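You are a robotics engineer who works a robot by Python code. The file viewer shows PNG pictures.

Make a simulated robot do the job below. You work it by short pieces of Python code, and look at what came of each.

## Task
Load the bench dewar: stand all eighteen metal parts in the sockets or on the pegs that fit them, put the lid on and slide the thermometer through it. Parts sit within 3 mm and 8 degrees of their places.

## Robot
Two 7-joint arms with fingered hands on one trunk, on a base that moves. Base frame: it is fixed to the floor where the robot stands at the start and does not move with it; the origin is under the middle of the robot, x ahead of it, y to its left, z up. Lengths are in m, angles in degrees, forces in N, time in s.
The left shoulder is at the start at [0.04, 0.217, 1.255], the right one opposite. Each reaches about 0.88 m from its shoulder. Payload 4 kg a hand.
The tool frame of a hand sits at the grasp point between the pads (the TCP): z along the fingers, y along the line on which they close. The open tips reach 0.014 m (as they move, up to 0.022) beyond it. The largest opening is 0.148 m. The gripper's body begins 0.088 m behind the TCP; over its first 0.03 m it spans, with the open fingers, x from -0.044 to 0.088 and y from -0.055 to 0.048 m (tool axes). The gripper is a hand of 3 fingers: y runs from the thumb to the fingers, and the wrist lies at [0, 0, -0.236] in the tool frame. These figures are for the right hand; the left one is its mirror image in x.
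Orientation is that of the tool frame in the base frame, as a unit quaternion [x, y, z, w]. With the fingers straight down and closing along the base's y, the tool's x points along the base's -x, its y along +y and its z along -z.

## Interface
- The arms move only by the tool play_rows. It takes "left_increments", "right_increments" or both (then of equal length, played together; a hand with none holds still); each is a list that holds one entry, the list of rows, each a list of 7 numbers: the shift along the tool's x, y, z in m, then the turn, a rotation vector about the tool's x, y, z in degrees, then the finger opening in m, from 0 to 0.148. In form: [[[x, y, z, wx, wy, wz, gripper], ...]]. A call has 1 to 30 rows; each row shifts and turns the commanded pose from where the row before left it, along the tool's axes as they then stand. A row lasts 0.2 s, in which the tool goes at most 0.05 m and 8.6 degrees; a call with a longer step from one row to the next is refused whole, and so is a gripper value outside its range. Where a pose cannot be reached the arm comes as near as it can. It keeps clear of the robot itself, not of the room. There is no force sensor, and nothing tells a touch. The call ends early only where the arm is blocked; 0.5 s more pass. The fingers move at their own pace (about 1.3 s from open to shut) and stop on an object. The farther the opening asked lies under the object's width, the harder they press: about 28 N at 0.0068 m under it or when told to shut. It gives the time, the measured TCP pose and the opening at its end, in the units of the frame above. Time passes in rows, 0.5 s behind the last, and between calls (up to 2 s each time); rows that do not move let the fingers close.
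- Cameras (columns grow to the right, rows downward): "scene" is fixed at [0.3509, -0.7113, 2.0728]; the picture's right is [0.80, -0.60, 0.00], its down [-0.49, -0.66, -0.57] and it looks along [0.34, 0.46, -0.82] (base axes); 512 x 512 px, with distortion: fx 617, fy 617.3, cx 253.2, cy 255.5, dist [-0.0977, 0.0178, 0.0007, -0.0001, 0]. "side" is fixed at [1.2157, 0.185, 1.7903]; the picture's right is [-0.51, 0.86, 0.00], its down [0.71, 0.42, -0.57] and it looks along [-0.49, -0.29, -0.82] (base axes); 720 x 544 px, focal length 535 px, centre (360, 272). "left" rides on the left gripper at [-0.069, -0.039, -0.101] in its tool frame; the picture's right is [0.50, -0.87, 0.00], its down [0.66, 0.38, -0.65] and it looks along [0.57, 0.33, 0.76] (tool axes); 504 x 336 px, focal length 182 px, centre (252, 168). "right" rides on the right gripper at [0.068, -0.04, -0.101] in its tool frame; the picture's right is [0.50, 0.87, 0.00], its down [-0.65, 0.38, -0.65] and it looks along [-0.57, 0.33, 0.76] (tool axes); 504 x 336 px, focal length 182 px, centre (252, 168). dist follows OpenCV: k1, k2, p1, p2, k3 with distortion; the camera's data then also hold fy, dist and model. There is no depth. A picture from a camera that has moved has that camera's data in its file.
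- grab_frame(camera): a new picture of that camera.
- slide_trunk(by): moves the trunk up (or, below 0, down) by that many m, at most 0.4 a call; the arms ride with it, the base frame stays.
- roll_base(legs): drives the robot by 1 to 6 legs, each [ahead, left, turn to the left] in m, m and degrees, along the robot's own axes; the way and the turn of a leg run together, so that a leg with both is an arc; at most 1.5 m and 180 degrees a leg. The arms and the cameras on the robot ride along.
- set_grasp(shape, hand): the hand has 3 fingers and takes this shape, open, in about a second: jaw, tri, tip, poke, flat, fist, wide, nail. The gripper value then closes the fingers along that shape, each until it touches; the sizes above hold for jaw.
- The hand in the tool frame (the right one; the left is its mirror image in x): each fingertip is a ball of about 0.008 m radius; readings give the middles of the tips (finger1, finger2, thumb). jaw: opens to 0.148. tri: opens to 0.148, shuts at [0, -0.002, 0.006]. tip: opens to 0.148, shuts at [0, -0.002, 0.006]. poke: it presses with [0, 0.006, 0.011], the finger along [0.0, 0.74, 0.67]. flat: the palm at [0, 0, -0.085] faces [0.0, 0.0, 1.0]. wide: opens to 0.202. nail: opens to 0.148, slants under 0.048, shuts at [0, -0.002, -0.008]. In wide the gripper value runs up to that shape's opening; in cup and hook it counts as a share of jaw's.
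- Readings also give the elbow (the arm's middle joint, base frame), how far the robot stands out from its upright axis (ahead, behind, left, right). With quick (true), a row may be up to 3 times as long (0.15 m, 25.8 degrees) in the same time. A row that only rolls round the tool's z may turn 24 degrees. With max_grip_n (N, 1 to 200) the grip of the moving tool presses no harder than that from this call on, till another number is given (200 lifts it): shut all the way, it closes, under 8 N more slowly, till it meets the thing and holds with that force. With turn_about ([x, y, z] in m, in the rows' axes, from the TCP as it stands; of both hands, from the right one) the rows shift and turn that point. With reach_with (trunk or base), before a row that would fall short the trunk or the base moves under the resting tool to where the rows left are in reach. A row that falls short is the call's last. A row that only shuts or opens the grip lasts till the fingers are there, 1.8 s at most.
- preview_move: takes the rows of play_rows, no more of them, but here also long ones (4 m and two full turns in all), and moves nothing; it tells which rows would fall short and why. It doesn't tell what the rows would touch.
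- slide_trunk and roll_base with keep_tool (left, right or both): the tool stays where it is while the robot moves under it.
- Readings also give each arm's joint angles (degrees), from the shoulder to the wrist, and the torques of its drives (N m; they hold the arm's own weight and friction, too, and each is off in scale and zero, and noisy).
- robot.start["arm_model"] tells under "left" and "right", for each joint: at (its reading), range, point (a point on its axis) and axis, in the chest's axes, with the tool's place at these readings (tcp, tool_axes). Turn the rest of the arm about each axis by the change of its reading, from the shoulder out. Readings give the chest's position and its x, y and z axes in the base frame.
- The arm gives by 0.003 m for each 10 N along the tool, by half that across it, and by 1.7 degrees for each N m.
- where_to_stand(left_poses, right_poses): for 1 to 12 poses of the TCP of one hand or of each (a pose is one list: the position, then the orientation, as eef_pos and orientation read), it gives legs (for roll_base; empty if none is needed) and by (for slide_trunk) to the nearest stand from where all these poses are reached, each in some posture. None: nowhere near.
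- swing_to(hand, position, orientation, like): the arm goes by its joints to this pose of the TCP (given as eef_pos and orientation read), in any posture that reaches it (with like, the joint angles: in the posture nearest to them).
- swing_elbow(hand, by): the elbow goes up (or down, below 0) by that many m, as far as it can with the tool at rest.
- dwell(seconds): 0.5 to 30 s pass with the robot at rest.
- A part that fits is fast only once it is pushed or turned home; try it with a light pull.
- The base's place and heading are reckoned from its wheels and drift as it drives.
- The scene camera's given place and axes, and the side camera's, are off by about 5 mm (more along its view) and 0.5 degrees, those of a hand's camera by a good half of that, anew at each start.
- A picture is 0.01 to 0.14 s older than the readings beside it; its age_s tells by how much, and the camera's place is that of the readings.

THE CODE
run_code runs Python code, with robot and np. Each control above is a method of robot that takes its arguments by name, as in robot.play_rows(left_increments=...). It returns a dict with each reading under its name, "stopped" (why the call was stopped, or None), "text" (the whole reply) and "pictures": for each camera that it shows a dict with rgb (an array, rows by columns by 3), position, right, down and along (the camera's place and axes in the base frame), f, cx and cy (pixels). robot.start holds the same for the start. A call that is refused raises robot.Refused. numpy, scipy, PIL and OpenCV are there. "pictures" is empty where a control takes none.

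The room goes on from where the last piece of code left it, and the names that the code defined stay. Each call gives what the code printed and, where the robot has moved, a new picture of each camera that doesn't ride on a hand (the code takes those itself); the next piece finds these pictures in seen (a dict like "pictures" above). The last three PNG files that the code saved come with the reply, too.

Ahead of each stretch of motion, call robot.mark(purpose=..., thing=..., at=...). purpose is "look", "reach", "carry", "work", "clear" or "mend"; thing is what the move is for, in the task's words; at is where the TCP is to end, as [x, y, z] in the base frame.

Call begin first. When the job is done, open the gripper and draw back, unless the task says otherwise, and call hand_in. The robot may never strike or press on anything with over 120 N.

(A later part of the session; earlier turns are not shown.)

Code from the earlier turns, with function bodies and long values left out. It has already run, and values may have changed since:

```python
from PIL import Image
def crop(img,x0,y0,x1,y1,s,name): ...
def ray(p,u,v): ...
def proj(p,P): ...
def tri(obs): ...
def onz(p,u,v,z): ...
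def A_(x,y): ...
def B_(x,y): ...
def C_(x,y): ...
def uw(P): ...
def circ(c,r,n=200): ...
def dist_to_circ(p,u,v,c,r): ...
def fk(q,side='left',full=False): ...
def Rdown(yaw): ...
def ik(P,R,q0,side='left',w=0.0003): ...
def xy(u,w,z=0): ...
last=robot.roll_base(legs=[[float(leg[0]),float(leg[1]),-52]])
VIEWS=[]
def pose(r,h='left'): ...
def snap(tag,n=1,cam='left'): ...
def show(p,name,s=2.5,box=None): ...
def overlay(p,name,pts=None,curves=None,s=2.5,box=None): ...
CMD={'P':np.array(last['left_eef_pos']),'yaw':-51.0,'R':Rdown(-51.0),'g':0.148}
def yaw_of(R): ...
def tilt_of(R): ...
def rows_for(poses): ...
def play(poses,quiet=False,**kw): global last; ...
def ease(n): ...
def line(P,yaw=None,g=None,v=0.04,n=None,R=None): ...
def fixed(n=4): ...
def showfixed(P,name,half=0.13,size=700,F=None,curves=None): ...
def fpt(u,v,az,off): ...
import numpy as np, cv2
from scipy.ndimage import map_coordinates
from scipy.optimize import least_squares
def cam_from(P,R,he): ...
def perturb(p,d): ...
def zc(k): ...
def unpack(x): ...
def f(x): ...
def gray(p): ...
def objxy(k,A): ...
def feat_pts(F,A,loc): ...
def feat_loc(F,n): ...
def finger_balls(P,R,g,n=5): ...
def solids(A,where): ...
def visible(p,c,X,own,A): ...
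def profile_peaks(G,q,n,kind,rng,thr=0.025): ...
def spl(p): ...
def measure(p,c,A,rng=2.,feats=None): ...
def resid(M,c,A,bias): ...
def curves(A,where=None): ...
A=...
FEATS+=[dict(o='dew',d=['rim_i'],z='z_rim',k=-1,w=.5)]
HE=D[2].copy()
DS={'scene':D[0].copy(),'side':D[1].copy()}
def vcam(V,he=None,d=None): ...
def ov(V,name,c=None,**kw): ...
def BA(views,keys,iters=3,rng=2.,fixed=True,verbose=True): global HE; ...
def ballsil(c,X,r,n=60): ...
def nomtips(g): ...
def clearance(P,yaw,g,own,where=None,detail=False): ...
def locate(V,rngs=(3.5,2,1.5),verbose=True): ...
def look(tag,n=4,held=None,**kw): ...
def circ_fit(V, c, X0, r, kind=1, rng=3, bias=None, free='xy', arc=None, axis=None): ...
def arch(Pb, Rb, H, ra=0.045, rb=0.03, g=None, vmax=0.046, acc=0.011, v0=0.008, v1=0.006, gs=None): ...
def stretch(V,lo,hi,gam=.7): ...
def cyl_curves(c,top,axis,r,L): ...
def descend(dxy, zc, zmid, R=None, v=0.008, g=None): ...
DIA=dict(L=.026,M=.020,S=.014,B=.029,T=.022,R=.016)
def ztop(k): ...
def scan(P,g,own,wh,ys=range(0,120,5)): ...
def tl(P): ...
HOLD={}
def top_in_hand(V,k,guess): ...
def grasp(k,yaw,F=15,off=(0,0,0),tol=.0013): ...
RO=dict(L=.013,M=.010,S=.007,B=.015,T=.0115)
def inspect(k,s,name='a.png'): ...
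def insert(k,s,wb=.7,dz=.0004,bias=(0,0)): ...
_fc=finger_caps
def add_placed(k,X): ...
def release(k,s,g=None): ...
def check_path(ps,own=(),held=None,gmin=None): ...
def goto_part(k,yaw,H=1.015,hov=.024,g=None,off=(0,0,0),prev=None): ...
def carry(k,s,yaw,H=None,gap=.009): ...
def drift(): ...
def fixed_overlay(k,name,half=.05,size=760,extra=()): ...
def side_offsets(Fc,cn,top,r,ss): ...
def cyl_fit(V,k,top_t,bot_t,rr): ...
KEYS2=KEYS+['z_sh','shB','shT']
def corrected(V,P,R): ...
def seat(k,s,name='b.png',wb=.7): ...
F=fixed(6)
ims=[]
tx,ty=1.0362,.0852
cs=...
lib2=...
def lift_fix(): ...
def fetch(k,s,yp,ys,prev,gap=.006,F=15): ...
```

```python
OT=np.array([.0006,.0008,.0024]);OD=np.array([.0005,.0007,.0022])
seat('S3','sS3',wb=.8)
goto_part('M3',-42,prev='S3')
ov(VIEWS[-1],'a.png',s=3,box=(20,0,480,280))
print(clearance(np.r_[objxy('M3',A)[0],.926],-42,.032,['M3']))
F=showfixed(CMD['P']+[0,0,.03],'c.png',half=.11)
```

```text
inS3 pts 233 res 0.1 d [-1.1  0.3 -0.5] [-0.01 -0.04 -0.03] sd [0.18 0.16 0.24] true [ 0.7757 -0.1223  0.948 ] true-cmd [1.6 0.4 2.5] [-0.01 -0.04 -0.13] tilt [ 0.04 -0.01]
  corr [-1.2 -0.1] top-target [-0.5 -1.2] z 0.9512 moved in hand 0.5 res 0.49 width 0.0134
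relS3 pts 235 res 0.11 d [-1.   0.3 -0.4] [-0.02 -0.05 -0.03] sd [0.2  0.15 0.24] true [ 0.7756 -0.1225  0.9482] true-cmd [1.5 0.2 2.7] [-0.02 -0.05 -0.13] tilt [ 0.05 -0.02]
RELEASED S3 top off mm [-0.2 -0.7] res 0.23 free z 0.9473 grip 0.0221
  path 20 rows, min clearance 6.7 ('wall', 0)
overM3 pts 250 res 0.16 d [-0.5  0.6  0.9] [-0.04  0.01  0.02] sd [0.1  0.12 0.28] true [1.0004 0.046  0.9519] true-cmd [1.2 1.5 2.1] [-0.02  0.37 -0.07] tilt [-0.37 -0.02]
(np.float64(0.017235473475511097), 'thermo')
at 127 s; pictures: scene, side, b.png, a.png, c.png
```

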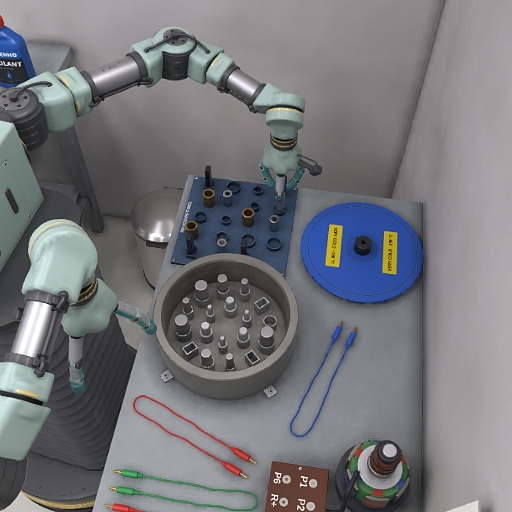

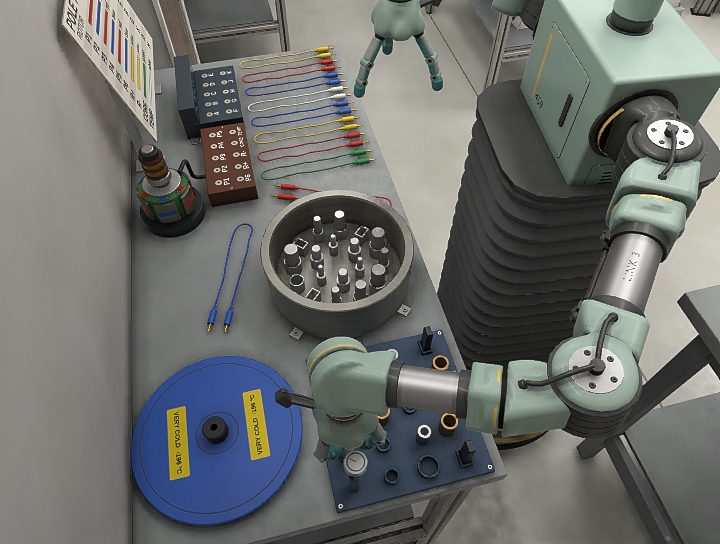

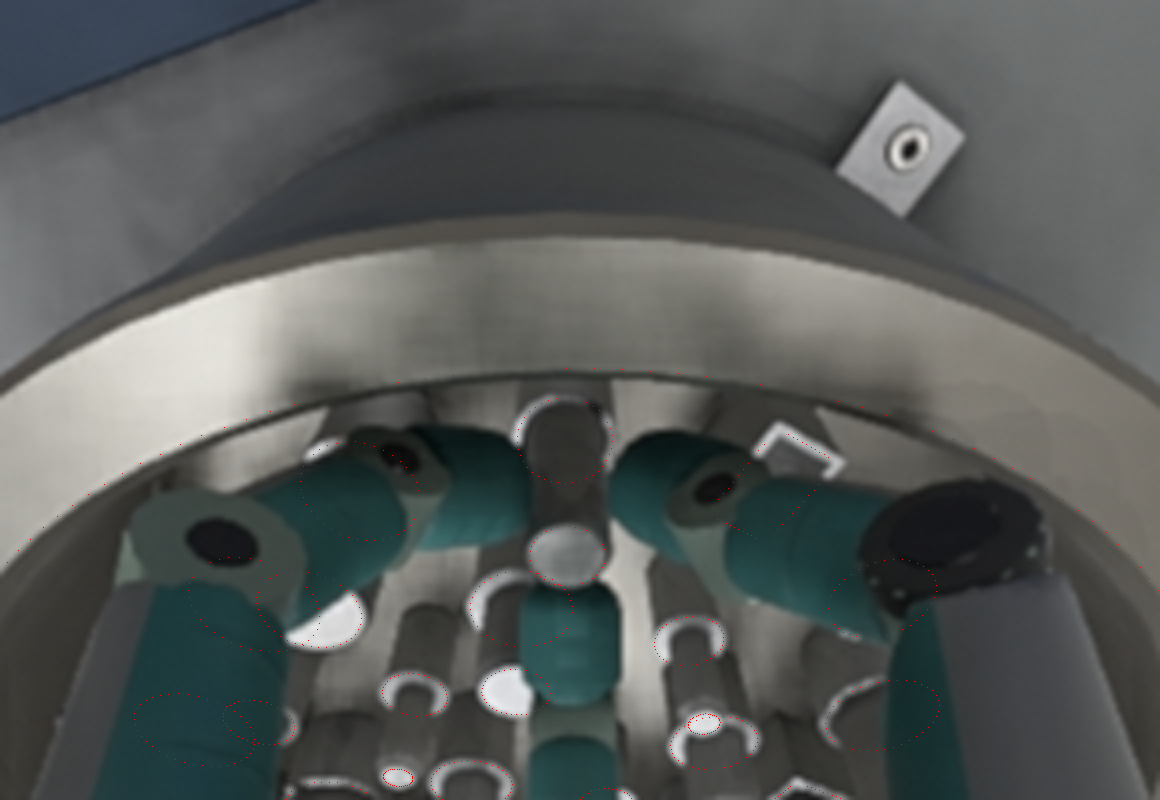

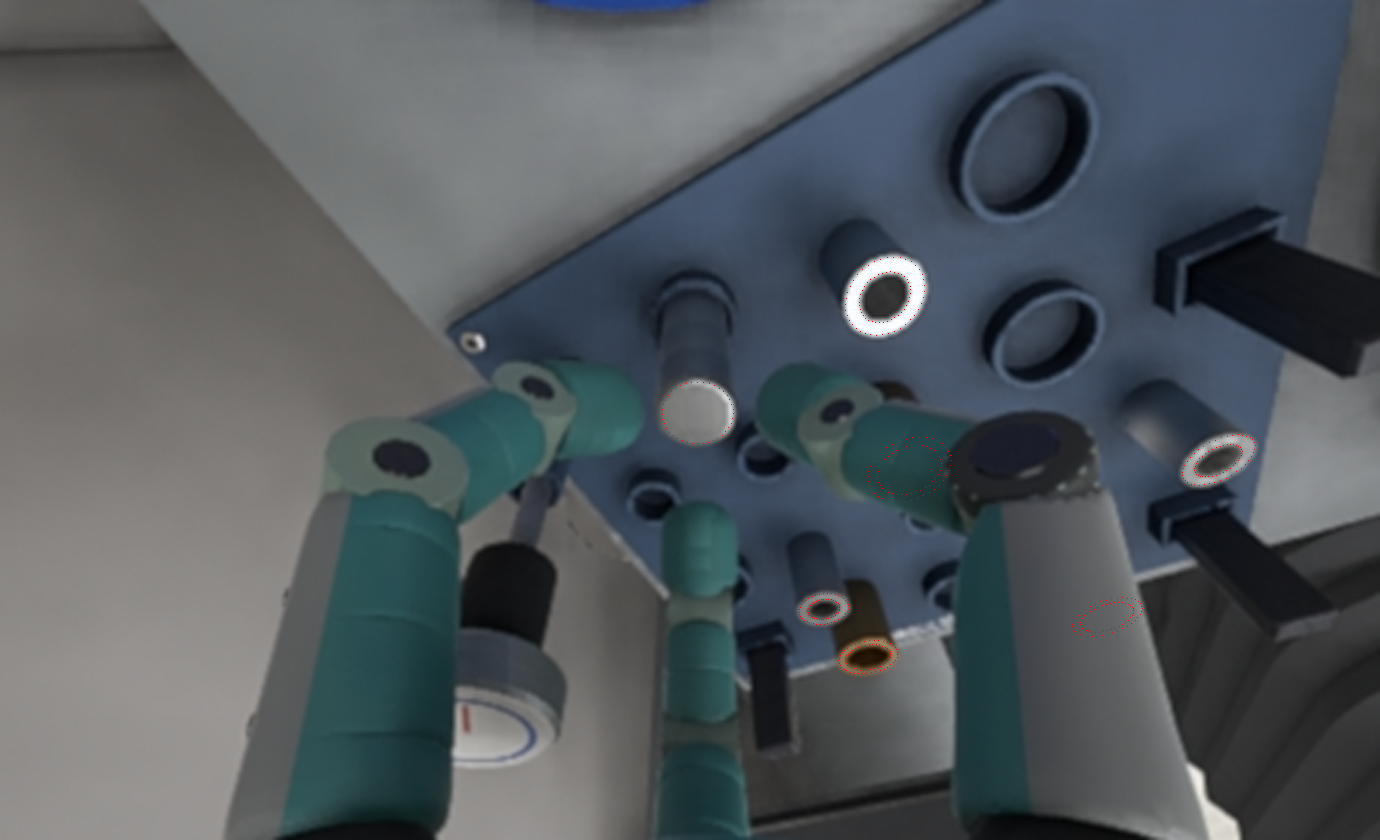

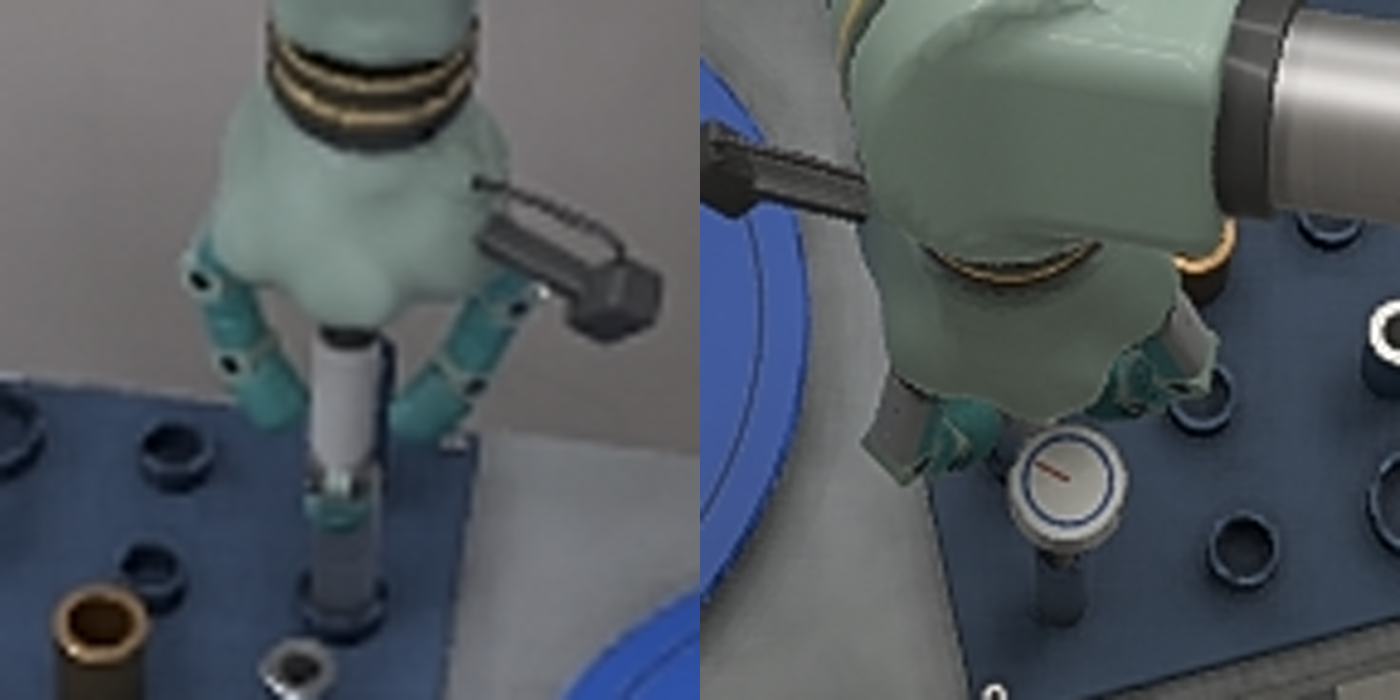

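```python
V=grasp('M3',-42);lift_fix();HOLD['top'],X=top_in_hand(V,'M3',HOLD['top'])
carry('M3','sM3',0,gap=.006)
inspect('M3','sM3')
```

```text
top seen - model [0. 0. 0.] (0.07778427463282596, 47)
atM3 pts 280 res 0.23 d [ 0.8  0.  -0.5] [-0.05  0.12 -0.13] sd [0.1  0.11 0.23] true [1.0001 0.0462 0.9274] true-cmd [1.1 2.  3.5] [ 0.17  0.04 -0.13] tilt [0.22 0.19]
  grasp error mm [0.3 1.  1.2]
closedM3 pts 234 res 0.2 d [ 0.9  0.1 -0.1] [-0.15 -0.01 -0.11] sd [0.14 0.11 0.33] true [1.0003 0.0462 0.9274] true-cmd [1.3 2.  3.5] [ 0.07 -0.09 -0.11] tilt [0.35 0.09]
  width 0.016 top in hand [-0.7  0.1 -0.8] bottom [-0.9 -0.9 69.2] tips [[-0.0153, 0.0087, 0.0061], [0.0133, 0.0068, 0.0058], [-0.0001, -0.0155, 0.0064]]
  lift 0.0
  path 18 rows, min clearance 19.0 ('thermo', 0)
hoverM3 pts 344 res 0.14 d [ 0.5 -0.3 -0.6] [-0.02  0.07 -0.13] sd [0.13 0.11 0.24] true [ 0.776  -0.2148  0.9852] true-cmd [ 1.7 -0.2  1.6] [-0.02  0.07  0.1 ] tilt [-0.07 -0.02]
  width 0.0171
  top in hand [-0.9  0.2 -0.8] res 0.15 | top-target [ 1.3 -0.3] bottom-target [ 1.6 -0.4] z 0.916 res 0.28 41 | prior bottom [ 1.2 -1.4]
at 135 s; pictures: scene, side, a.png
```

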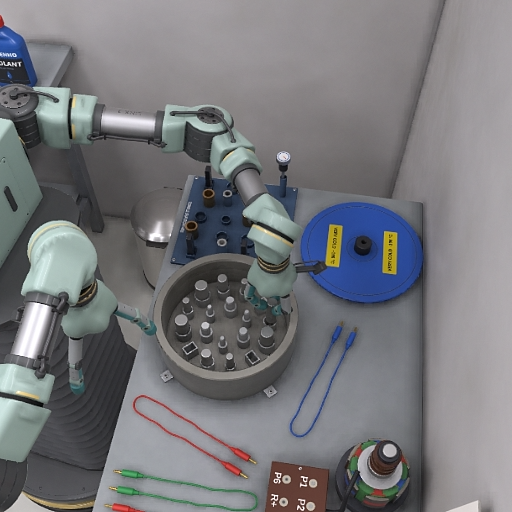

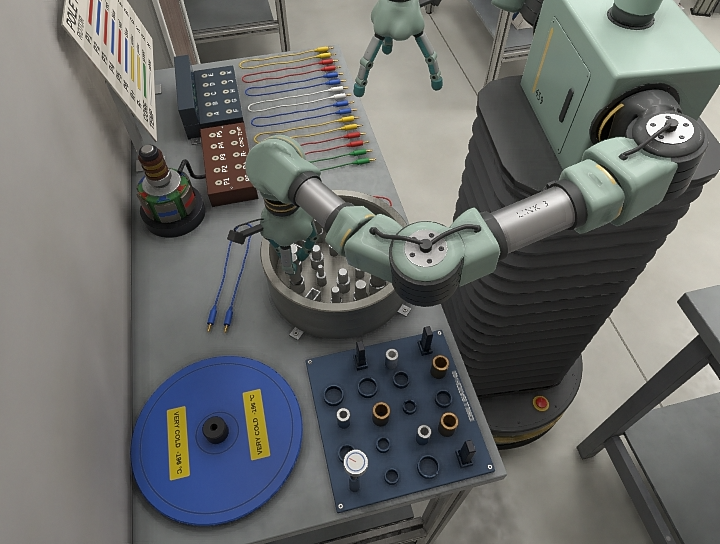

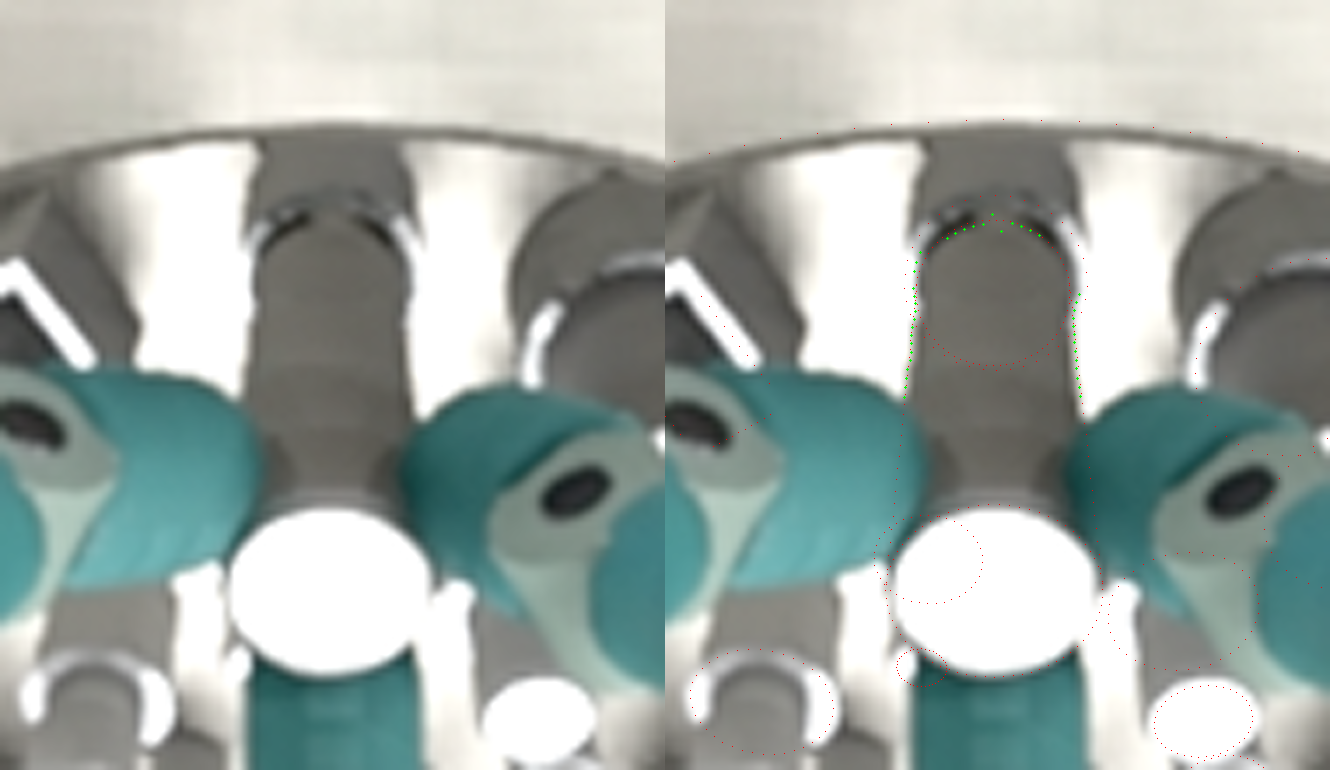

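```python
seat('M3','sM3')
def box_curves(top,a,ha,hb,L,ax=None,n=25):
    ax=np.array([0,0,-1.]) if ax is None else ax
    e1=np.array([np.cos(a),np.sin(a),0]);e1-=ax*(e1@ax);e1/=np.linalg.norm(e1);e2=np.cross(-ax,e1)
    cs=[top+sa*ha*e1+sb*hb*e2 for sa,sb in[(1,1),(-1,1),(-1,-1),(1,-1)]];t=np.linspace(0,1,n)[:,None];o=[]
    for i in range(4):
        p,q=cs[i],cs[(i+1)%4];o+=[p+(q-p)*t,p+(q-p)*t+ax*L,p+ax*L*t]
    return o
for k in('R1','R2','R3'):A[k+'_a']=np.radians(45.4)
ims=[]
for k in('R1','R2','R3'):
    cand=[]
    for W in VIEWS:
        if 'd' not in W or W['tag'][:3] in('clo','rel') or W['tag'] in('atL3',):continue
        c=vcam(W);X=np.r_[objxy(k,A)[0],A['z_rod']];dep=(X-c['position'])@c['along'];q=proj(c,X)[0]
        if dep>0.04 and 20<q[0]<484 and 15<q[1]<250 and visible(W,c,X[None]+np.array([[0,0,0],[.008,.008,0],[-.008,-.008,0]]),k,A).all():cand.append((np.linalg.norm(X-c['position']),W))
    cand.sort(key=lambda t:t[0]);print(k,[(round(d,3),W['tag']) for d,W in cand[:8]]);row=[]
    for d,W in cand[:4]:
        c=vcam(W);X=np.r_[objxy(k,A)[0],A['z_rod']];q=proj(c,X)[0].astype(int);c['rgb']=W['rgb'];c['rgbf']=np.clip((W['rgbf']-10)/150,0,1)**.7*255
        x0=int(np.clip(q[0]-24,0,456));y0=int(np.clip(q[1]-28,0,288))
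        row.append(overlay(c,None,curves=box_curves(X,A[k+'_a'],.010,.006,.07),s=8,box=(x0,y0,x0+48,y0+48)))
    while len(row)<4:row.append(np.zeros((384,384,3),np.uint8))
    ims.append(np.hstack(row))
Image.fromarray(np.vstack(ims)).save('a.png')
```

```text
inM3 pts 316 res 0.16 d [0.5 0.7 1. ] [-0.   -0.02 -0.14] sd [0.16 0.1  0.2 ] true [ 0.7752 -0.2138  0.9511] true-cmd [1.6 0.9 3.1] [-0.    0.09  0.09] tilt [-0.09 -0.  ]
  corr [-0.7 -0.2] top-target [0.7 0.7] z 0.9519 moved in hand 0.2 res 0.21 width 0.0172
relM3 pts 316 res 0.14 d [ 0.8 -0.8  0.9] [-0.03  0.02 -0.12] sd [0.16 0.1  0.2 ] true [ 0.7754 -0.2131  0.9515] true-cmd [1.8 1.6 3.5] [-0.03  0.02  0.11] tilt [-0.02 -0.03]
RELEASED M3 top off mm [-0.7 -0.2] res 0.22 free z 0.9481 grip 0.0257
R1 [(np.float64(0.15), 'atM1'), (np.float64(0.17), 'overM1'), (np.float64(0.191), 'overM2'), (np.float64(0.216), 'inL2'), (np.float64(0.219), 'atS1'), (np.float64(0.232), 'overS1'), (np.float64(0.235), 'atL2'), (np.float64(0.236), 'hoverL2')]
R2 [(np.float64(0.167), 'atL1'), (np.float64(0.17), 'overS3'), (np.float64(0.179), 'atS1'), (np.float64(0.183), 'overL1'), (np.float64(0.186), 'atS2'), (np.float64(0.194), 'overS1'), (np.float64(0.2), 'overS2'), (np.float64(0.302), 'overM3')]
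R3 [(np.float64(0.111), 'atM2'), (np.float64(0.133), 'overM2'), (np.float64(0.152), 'atL2'), (np.float64(0.171), 'overL2'), (np.float64(0.176), 'atS1'), (np.float64(0.182), 'atL3b'), (np.float64(0.188), 'inM1'), (np.float64(0.193), 'overS1')]
at 138 s; pictures: scene, side, b.png, a.png
```

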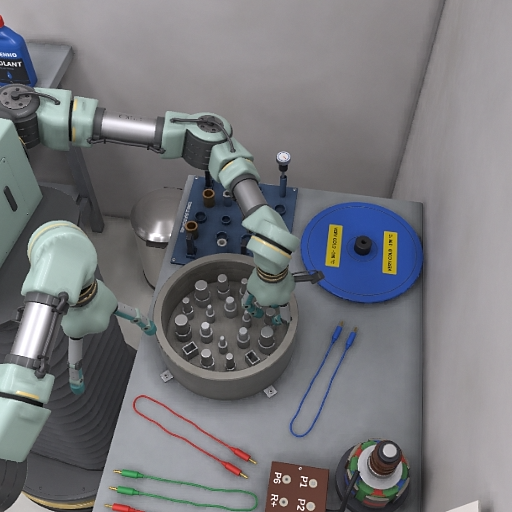

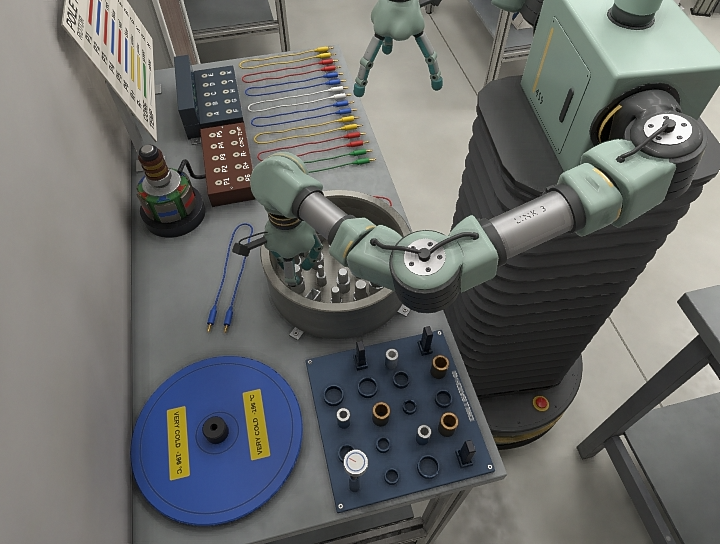

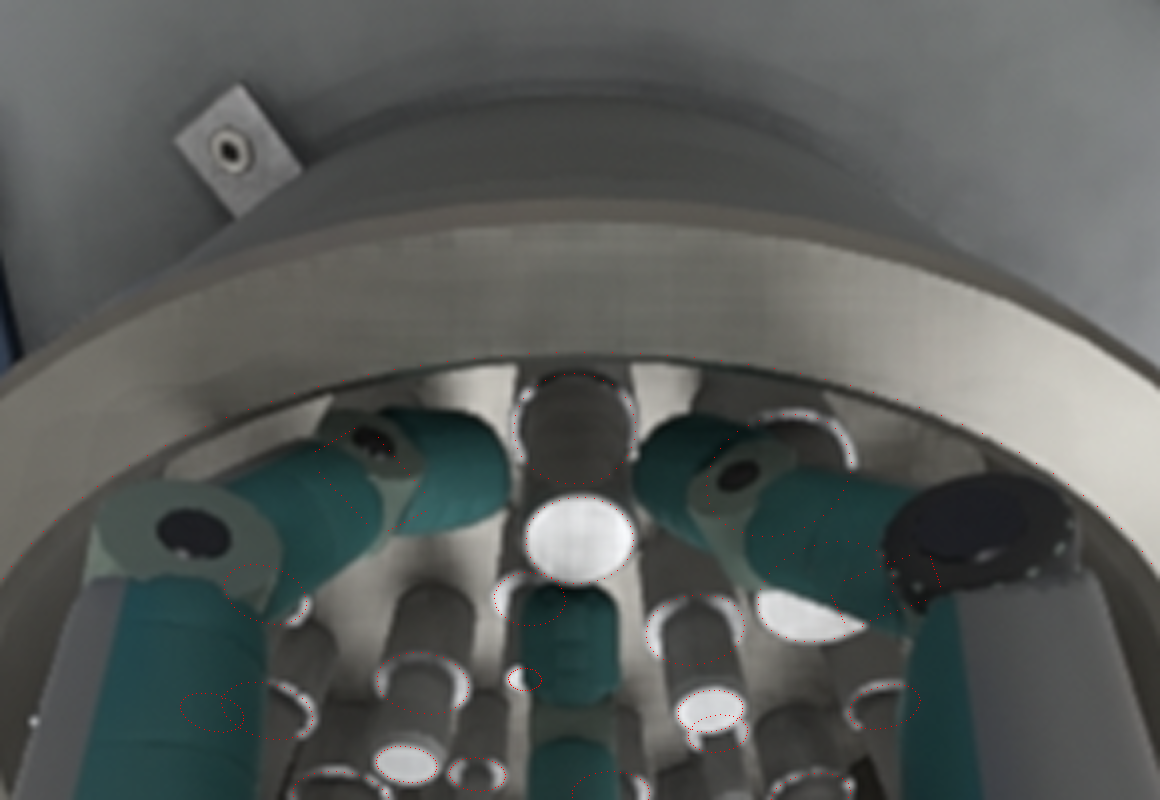

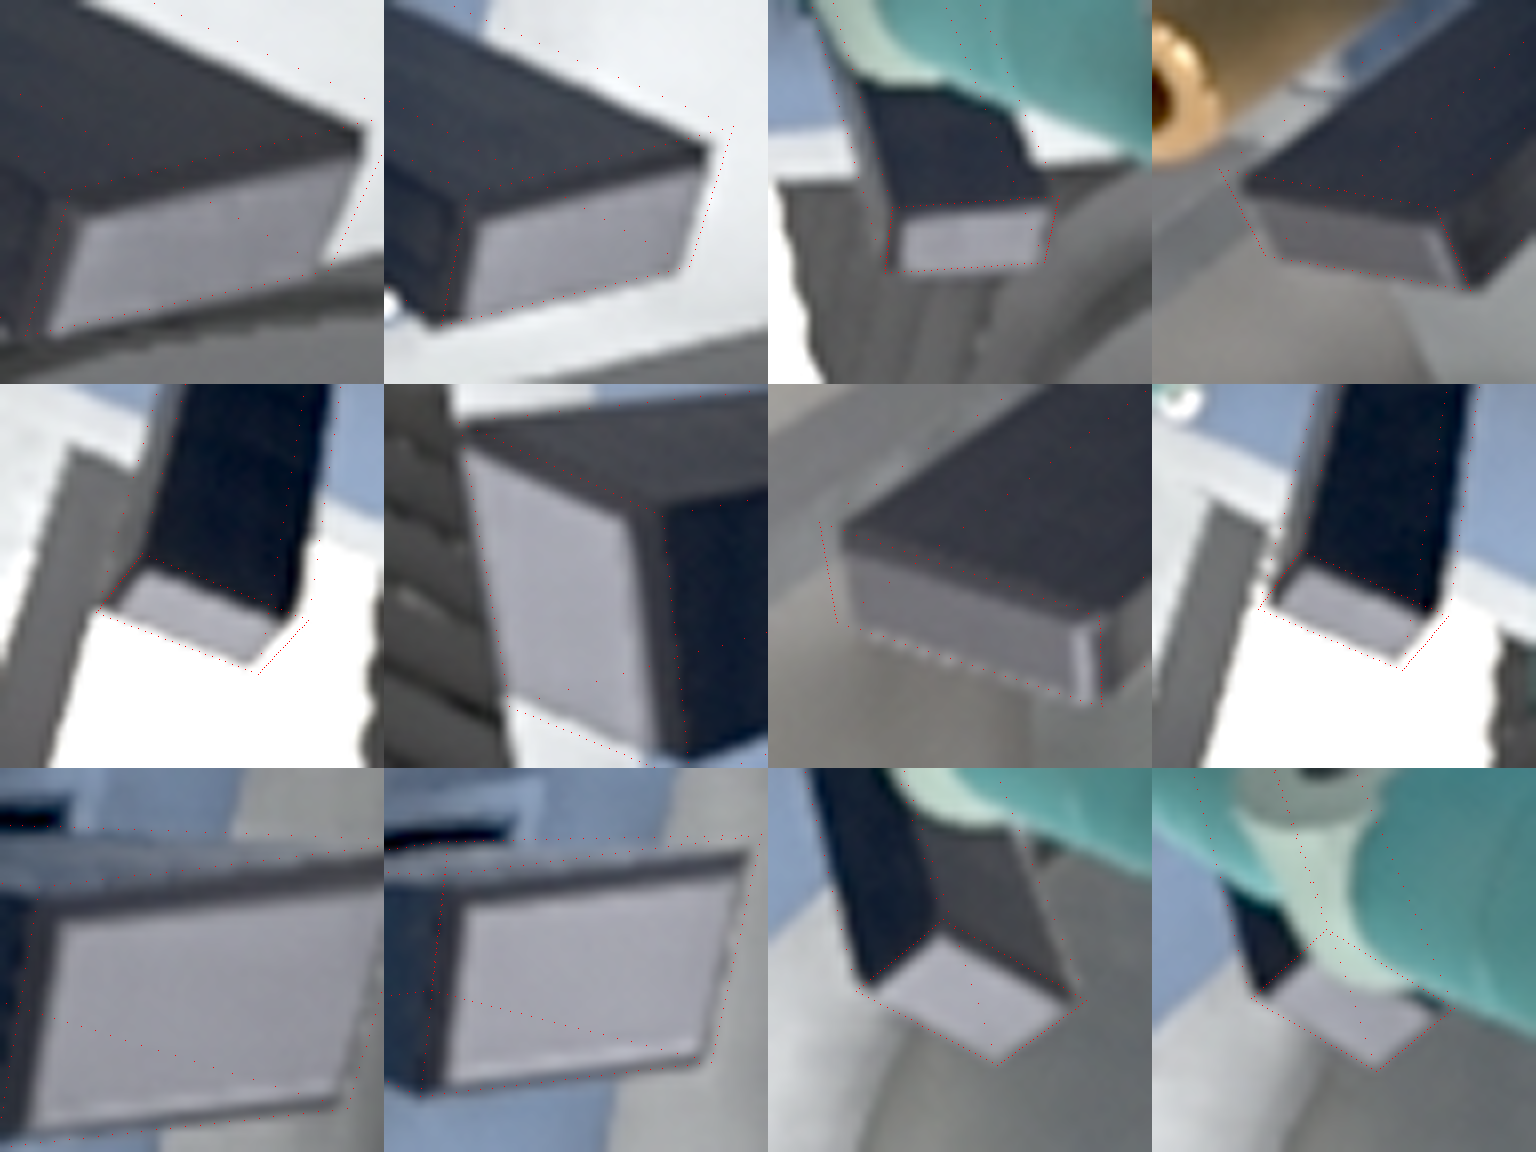

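```python
A['Ra'],A['Rb']=.0088,.0048
for k in('R1','R2','R3'):FEATS.append(dict(o=k,d=['Ra','Rb'],z='z_rod',k=2,w=.7,handonly=True,thr=.02))
BV=[W for W in VIEWS if W['tag'] in('start','mid','aboveL3b','atL3b','hoverL3','inL3','overL2','atL2','hoverL2','inL2','overL1','atL1','hoverL1','overM1','atM1','overM2','atM2','atS1','overS1','overS3','overS2','overM3','hoverM1','hoverM2','hoverS2')]
KEYS3=KEYS2+['Ra','Rb']+[k+s for k in('R1','R2','R3') for s in('_x','_y','_a')]
sdv=BA(BV,KEYS3,iters=2,rng=2,verbose=False)
print(HE,{k:round(A[k]*1e3,2) for k in KEYS3 if k[0]=='R' or k[:2] in('z_','de')},[np.degrees(A[k+'_a']) for k in('R1','R2','R3')])
lib6=r'''
def rect_fit(V,c,X0,a0,rng=3.):
    G=spl(V);x=np.r_[X0[:2],a0];F=dict(o='tmp',d=['Ra','Rb'],z='tz');loc,tg,nr=feat_loc(F,40)
    def pts(x,l):return feat_pts(F,dict(A,tmp_x=x[0],tmp_y=x[1],tmp_a=x[2],tz=X0[2]),l)
    for it in range(4):
        q=proj(c,pts(x,loc));t=proj(c,pts(x,loc+.01*tg))-q;t/=np.linalg.norm(t,axis=1)[:,None];n=np.stack([-t[:,1],t[:,0]],1);n*=np.sign(((proj(c,pts(x,loc+.01*nr))-q)*n).sum(1))[:,None]
        s,w,ok=profile_peaks(G,q,n,1,rng if it<2 else 1.5,thr=.015);Q=q+s[:,None]*n;w=np.clip(w/.06,.3,1)
        r=least_squares(lambda y:np.r_[((((proj(c,pts(y,loc))-Q)*n).sum(1)+.2)*w)[ok],(y-np.r_[X0[:2],a0])/[.02,.02,1.]],x,loss='cauchy',f_scale=.4,x_scale=[.001,.001,.1]);x=r.x
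    return np.r_[x[:2],X0[2]],x[2],float(np.median(np.abs(r.fun))*1.48),int(ok.sum())
def box_fit(V,top,a,b0):
    c=vcam(V);G=spl(V);L=.0688
    def pts(d):
        ax=b0+np.r_[d,0]-top;ax/=np.linalg.norm(ax);e1=np.array([np.cos(a),np.sin(a),0]);e1-=ax*(e1@ax);e1/=np.linalg.norm(e1);e2=np.cross(-ax,e1)
        cs=[top+sa*.010*e1+sb*.006*e2 for sa,sb in[(1,1),(-1,1),(-1,-1),(1,-1)]];nf=[e2,-e1,-e2,e1];vis=[(c['position']-cs[i])@nf[i]>0 for i in range(4)];X=[];T=[];N=[]
        for i in range(4):
            p,q=cs[i],cs[(i+1)%4]
            if vis[i] and (c['position']-cs[i])@nf[i]>.01:
                for t in np.linspace(.15,.85,8):X.append(p+(q-p)*t+ax*L);T.append((q-p)/np.linalg.norm(q-p));N.append(ax)
            if vis[i]!=vis[i-1]:
                for t in np.linspace(.5,.97,14):X.append(p+ax*L*t);T.append(ax);N.append(p-top)
        return np.array(X),np.array(T),np.array(N)
    d=np.zeros(2)
    for it in range(4):
        X,T,N=pts(d);q=proj(c,X);t=proj(c,X+1e-4*T)-q;t/=np.linalg.norm(t,axis=1)[:,None];n=np.stack([-t[:,1],t[:,0]],1);n*=np.sign(((proj(c,X+1e-3*N)-q)*n).sum(1))[:,None]
        s,w,ok=profile_peaks(G,q,n,-1,3 if it<2 else 1.5,thr=.012);Q=q+s[:,None]*n;w=np.clip(w/.04,.3,1)
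        r=least_squares(lambda d:np.r_[((((proj(c,pts(d)[0])-Q)*n).sum(1)-.4)*w)[ok],d/.003*.5],d,loss='cauchy',f_scale=.4,x_scale=.001);d=r.x
    return b0+np.r_[d,0],Q[ok],float(np.median(np.abs(r.fun))*1.48)
def bar_show(V,top,a,b,name,Q=(),box=(205,72,300,182)):
    ax=(b-top)/np.linalg.norm(b-top);W=stretch(V,10,150)
    im1=ov(W,None,s=7,box=box,extra=box_curves(top+ax*.0012,a,.010,.006,.0676,ax)+box_curves(top,a,A['Ra'],A['Rb'],0,ax));im0=overlay(W,None,s=7,box=box)
    for q in Q:cv2.circle(im1,tuple(np.round((q-box[:2]+.5)*7-.5).astype(int).tolist()),1,(0,255,0),-1)
    Image.fromarray(np.hstack([im0,im1])).save(name)
'''
exec(lib6)
def baroff(az):return np.array([.0009,0,0])-.0018*np.array([np.cos(np.radians(az)),np.sin(np.radians(az)),0])
DIA['R']=.0175
yp=np.degrees(A['R3_a'])-30
V=goto_part('R3',yp,prev='M3',g=.029,off=baroff(150))
X,a,res,n=rect_fit(V,vcam(V),np.r_[objxy('R3',A)[0],A['z_rod']],A['R3_a']);print((X[:2]-objxy('R3',A)[0])*1e3,np.degrees(a),res,n)
bar_show(V,X,a,X-[0,0,.07],'a.png',box=(205,60,300,170))
```

```text
[ 0.00135167  0.00130685 -0.00034371  0.00264493 -0.00020188  0.00427543] {'dew_x': np.float64(694.73), 'dew_y': np.float64(-168.34), 'dew_a': np.float64(6.27), 'z_rod': np.float64(927.82), 'z_bush': np.float64(898.27), 'z_sock': np.float64(910.4), 'z_peg': np.float64(938.56), 'z_rim': np.float64(964.39), 'z_sh': np.float64(910.53), 'Ra': np.float64(8.83), 'Rb': np.float64(4.81), 'R1_x': np.float64(750.1), 'R1_y': np.float64(64.52), 'R1_a': np.float64(794.01), 'R2_x': np.float64(902.01), 'R2_y': np.float64(218.25), 'R2_a': np.float64(793.82), 'R3_x': np.float64(841.21), 'R3_y': np.float64(-25.42), 'R3_a': np.float64(792.21)} [np.float64(45.49322871268515), np.float64(45.48243358919721), np.float64(45.390216647905426)]
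  path 13 rows, min clearance 6.7 ('wall', 0)
overR3 pts 445 res 0.15 d [-0.3 -0.7 -0.7] [-0.07  0.06 -0.01] sd [0.08 0.09 0.07] true [ 0.8432 -0.0233  0.9512] true-cmd [1.2 2.2 1.7] [ 0.13  0.32 -0.11] tilt [-0.32  0.13]
[-0.20801128  0.03380532] 45.32299933971436 0.05283442154749593 23
at 141 s; pictures: scene, side, a.png
```

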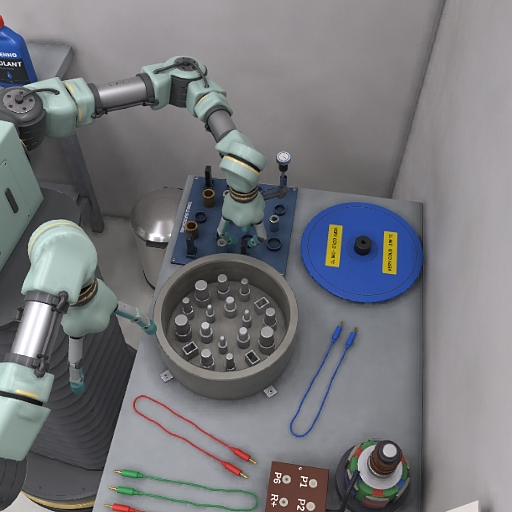

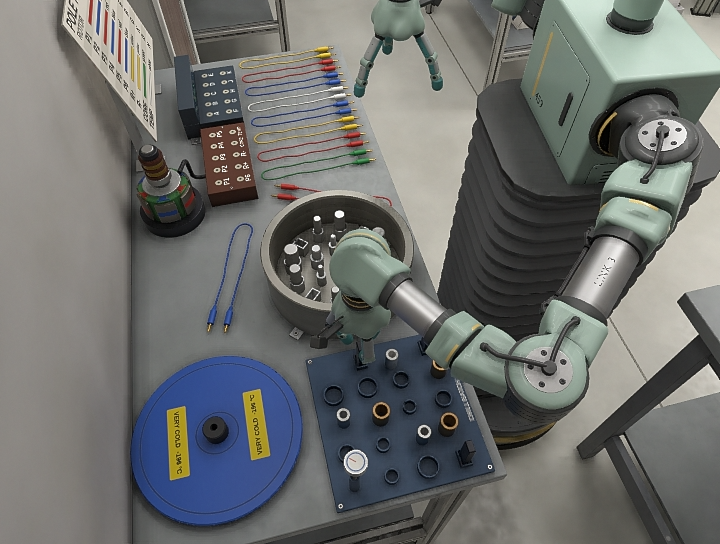

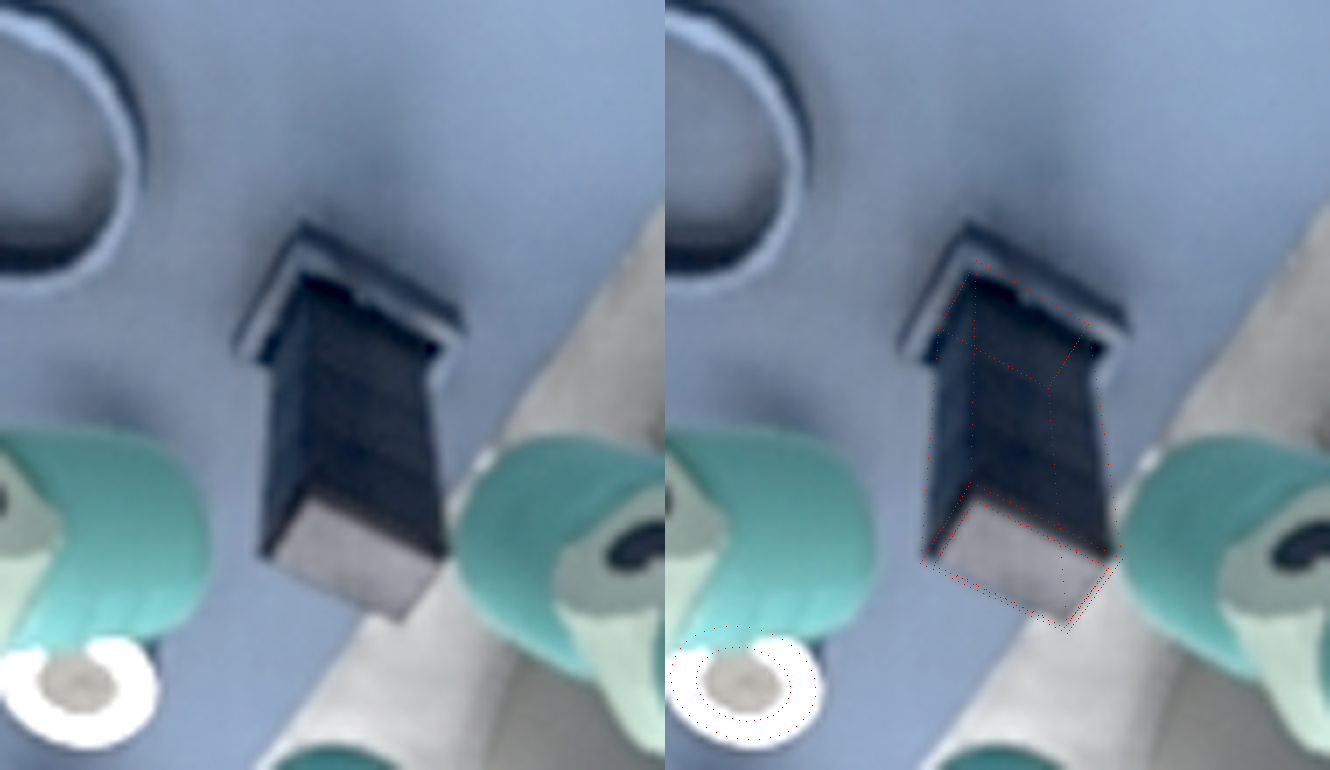

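```python
def hand_angle(V,a):return (np.degrees(a)-yaw_of(V['Rt']))
def grasp_bar(k,yp,az):
    V=grasp(k,yp,F=12,off=baroff(az),tol=.0011);lift_fix()
    X,a,res,n=rect_fit(V,vcam(V),V['Pt']+V['Rt']@HOLD['top'],A[k+'_a'])
    HOLD['top']=V['Rt'].T@(X-V['Pt']);HOLD['ang']=hand_angle(V,a)
    print('  bar top in hand',(HOLD['top']*1e3).round(1),'turned by',round(np.degrees(a-A[k+'_a']),1),'res',round(res,2),n)
    bar_show(V,X,a,V['Pt']+V['Rt']@HOLD['bot0'],'c.png',box=(205,85,300,195));return V
V=grasp_bar('R3',yp,150)
```

```text
atR3 pts 381 res 0.17 d [-0.4  0.8 -0.2] [-0.04 -0.01 -0.03] sd [0.06 0.08 0.07] true [ 0.844  -0.0249  0.925 ] true-cmd [2.2 1.  1.3] [-0.06  0.2  -0.22] tilt [ 0.02 -0.15]
  grasp error mm [ 1.4 -0.2 -0.8]
at2R3 pts 387 res 0.18 d [ 1.5 -0.  -0.7] [-0.07  0.07 -0.04] sd [0.06 0.08 0.06] true [ 0.8422 -0.0248  0.9254] true-cmd [1.7 0.8 0.9] [-0.07  0.16 -0.22] tilt [ 0.06 -0.17]
  grasp error mm [-0.5 -0.2 -0.4]
closedR3 pts 339 res 0.18 d [-0.7  0.2  1.3] [-0.1  -0.01 -0.02] sd [0.06 0.1  0.07] true [ 0.8422 -0.0245  0.9248] true-cmd [1.8 1.1 0.3] [-0.01  0.21 -0.2 ] tilt [ 0.01 -0.1 ]
  width 0.0122 top in hand [ 1.2 -0.6 -3. ] bottom [ 1.2 -0.5 67. ] tips [[-0.0081, 0.0056, 0.0048], [0.0102, 0.0079, 0.0053], [0.0001, -0.0129, 0.0057]]
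  lift 0.7
  bar top in hand [ 1.4 -0.3 -3.7] turned by 3.5 res 0.27 16
at 145 s; pictures: scene, side, c.png
```

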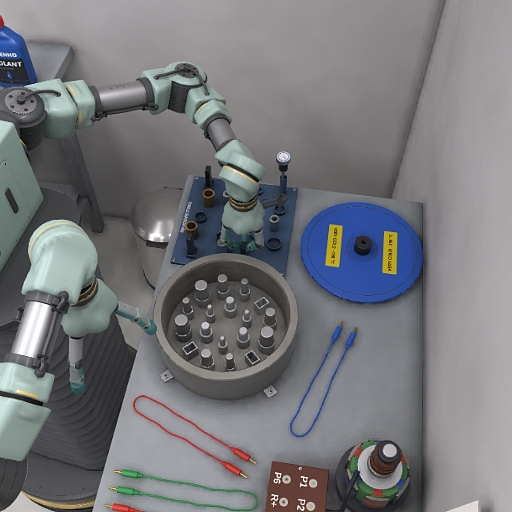

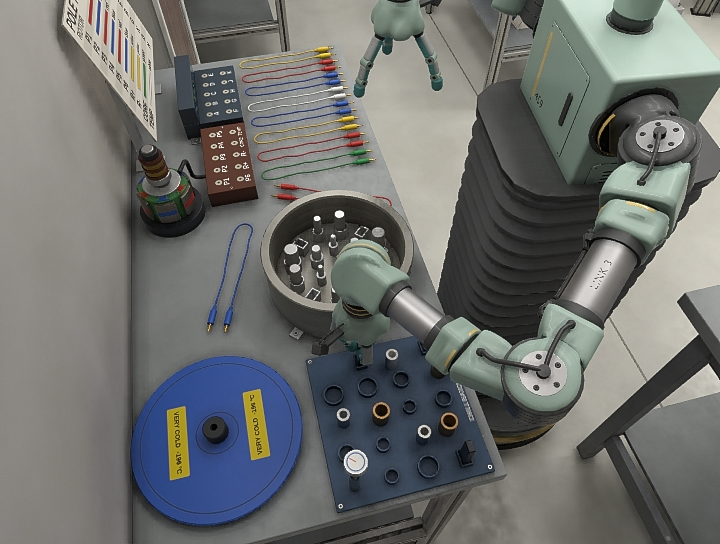

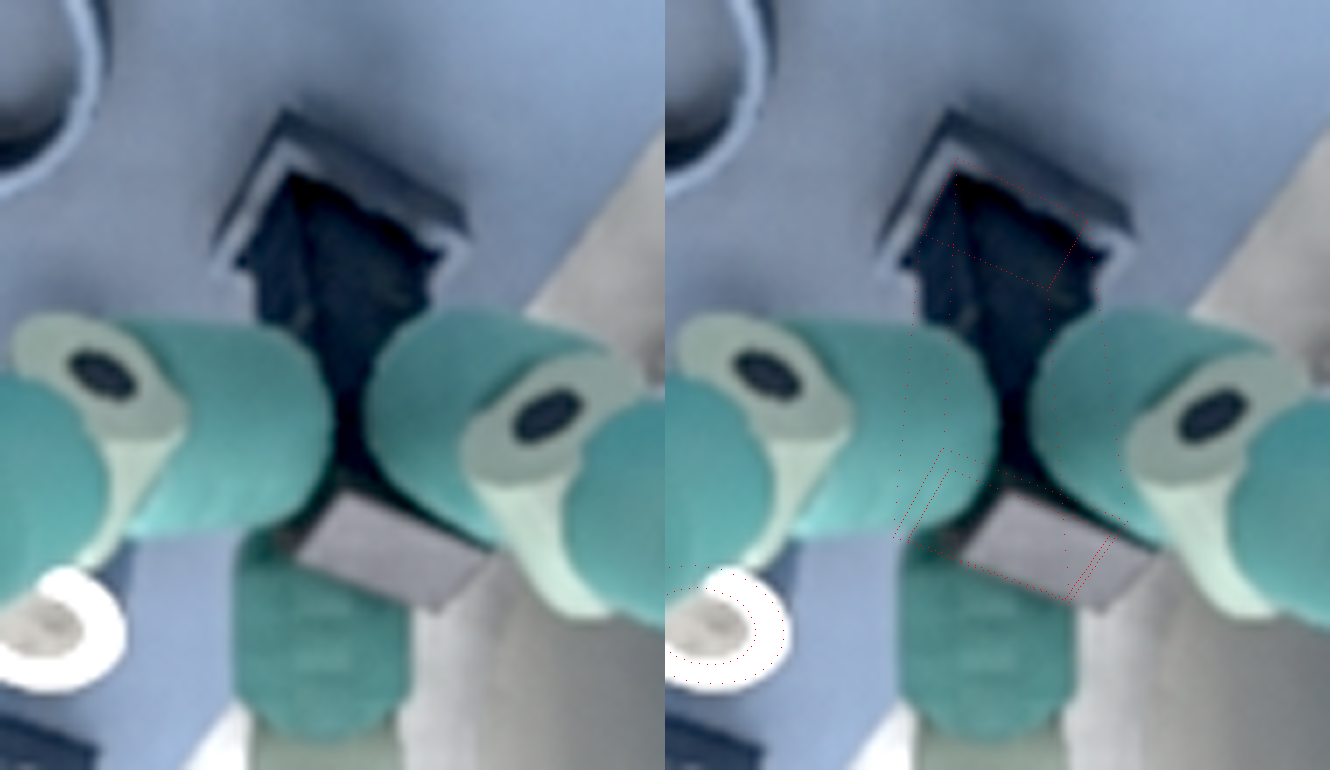

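```python
lib7=r'''
def bar_frame(top,a,b):
    ax=(b-top)/np.linalg.norm(b-top);e1=np.array([np.cos(a),np.sin(a),0]);e1-=ax*(e1@ax);e1/=np.linalg.norm(e1);return ax,e1,np.cross(-ax,e1)
def rect_fit(V,c,X0,a0,b=None,rng=3.,search=0):
    G=spl(V);F=dict(o='tmp',d=['Ra','Rb'],z='tz');loc,tg,nr=feat_loc(F,40)
    def pts(x,l):
        top=np.r_[x[:2],X0[2]];ax,e1,e2=bar_frame(top,x[2],top-[0,0,.07] if b is None else b)
        return top+l[:,:1]*A['Ra']*e1+l[:,1:]*A['Rb']*e2
    def geo(x):
        q=proj(c,pts(x,loc));t=proj(c,pts(x,loc+.01*tg))-q;t/=np.linalg.norm(t,axis=1)[:,None];n=np.stack([-t[:,1],t[:,0]],1);n*=np.sign(((proj(c,pts(x,loc+.01*nr))-q)*n).sum(1))[:,None];return q,n
    x=np.r_[X0[:2],a0]
    if search:
        best=-1;g0=gray(V);sm=lambda q:map_coordinates(g0,[q[:,1],q[:,0]],order=1)
        for dx in np.arange(-search,search+1e-6,.001):
            for dy in np.arange(-search,search+1e-6,.001):
                for da in(-.1,0,.1):
                    y=np.r_[X0[:2]+[dx,dy],a0+da];q,n=geo(y);sc_=np.clip(sm(q-1.2*n)-sm(q+1.2*n),-.01,.08).sum()
                    if sc_>best:best,x=sc_,y
    x0=x.copy()
    for it in range(4):
        q,n=geo(x);s,w,ok=profile_peaks(G,q,n,1,rng if it<2 else 1.5,thr=.012);Q=q+s[:,None]*n;w=np.clip(w/.06,.3,1)
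        r=least_squares(lambda y:np.r_[((((proj(c,pts(y,loc))-Q)*n).sum(1)+.2)*w)[ok],(y-x0)/[.02,.02,1.]],x,loss='cauchy',f_scale=.4,x_scale=[.001,.001,.1]);x=r.x
    return np.r_[x[:2],X0[2]],x[2],float(np.median(np.abs(r.fun))*1.48),int(ok.sum())
'''
exec(lib7)
V=look('closedR3b',n=8,held=(.012,.07));b=np.r_[objxy('R3',A)[0],.8588]
X,a,res,n=rect_fit(V,vcam(V),np.r_[objxy('R3',A)[0],.9286],A['R3_a'],b=b,search=.009)
print((X-b)*1e3,np.degrees(a),res,n,V['Rt'].T@(X-V['Pt']),last['left_fingertips'])
bar_show(V,X,a,b,'a.png',box=(205,85,300,195))
HOLD['t']=X
F=fixed(6);ims=[]
for cn in('scene','side'):
    p=perturb(F[cn],DS[cn]);p['rgb']=F[cn]['rgb'];p['rgbf']=np.clip((F[cn]['rgbf']-10)/150,0,1)**.7*255
    P=X-[0,0,.03];q=proj(p,P)[0];d=(P-p['position'])@p['along'];h=int(.06/d*p['f']);x0,y0=int(q[0]-h),int(q[1]-h)
    ims.append(cv2.resize(overlay(p,None,curves=box_curves(X,a,.01,.006,.07,(b-X)/np.linalg.norm(b-X)),s=700/(2*h),box=(x0,y0,x0+2*h,y0+2*h)),(700,700)))
Image.fromarray(np.hstack(ims)).save('b.png')
```

```text
closedR3b pts 340 res 0.19 d [-0.7  0.2  1.3] [-0.1  -0.01 -0.02] sd [0.06 0.1  0.07] true [ 0.8422 -0.0245  0.9248] true-cmd [1.8 1.1 0.3] [-0.01  0.21 -0.2 ] tilt [ 0.01 -0.1 ]
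[-4.11640294 -4.00902854 69.8       ] 43.20451003936025 0.2452802359260414 30 [ 0.00626596 -0.00337056 -0.00376276] [[-0.0081, 0.0056, 0.0048], [0.0102, 0.0079, 0.0053], [0.0001, -0.0129, 0.0057]]
at 145 s; pictures: a.png, b.png
```

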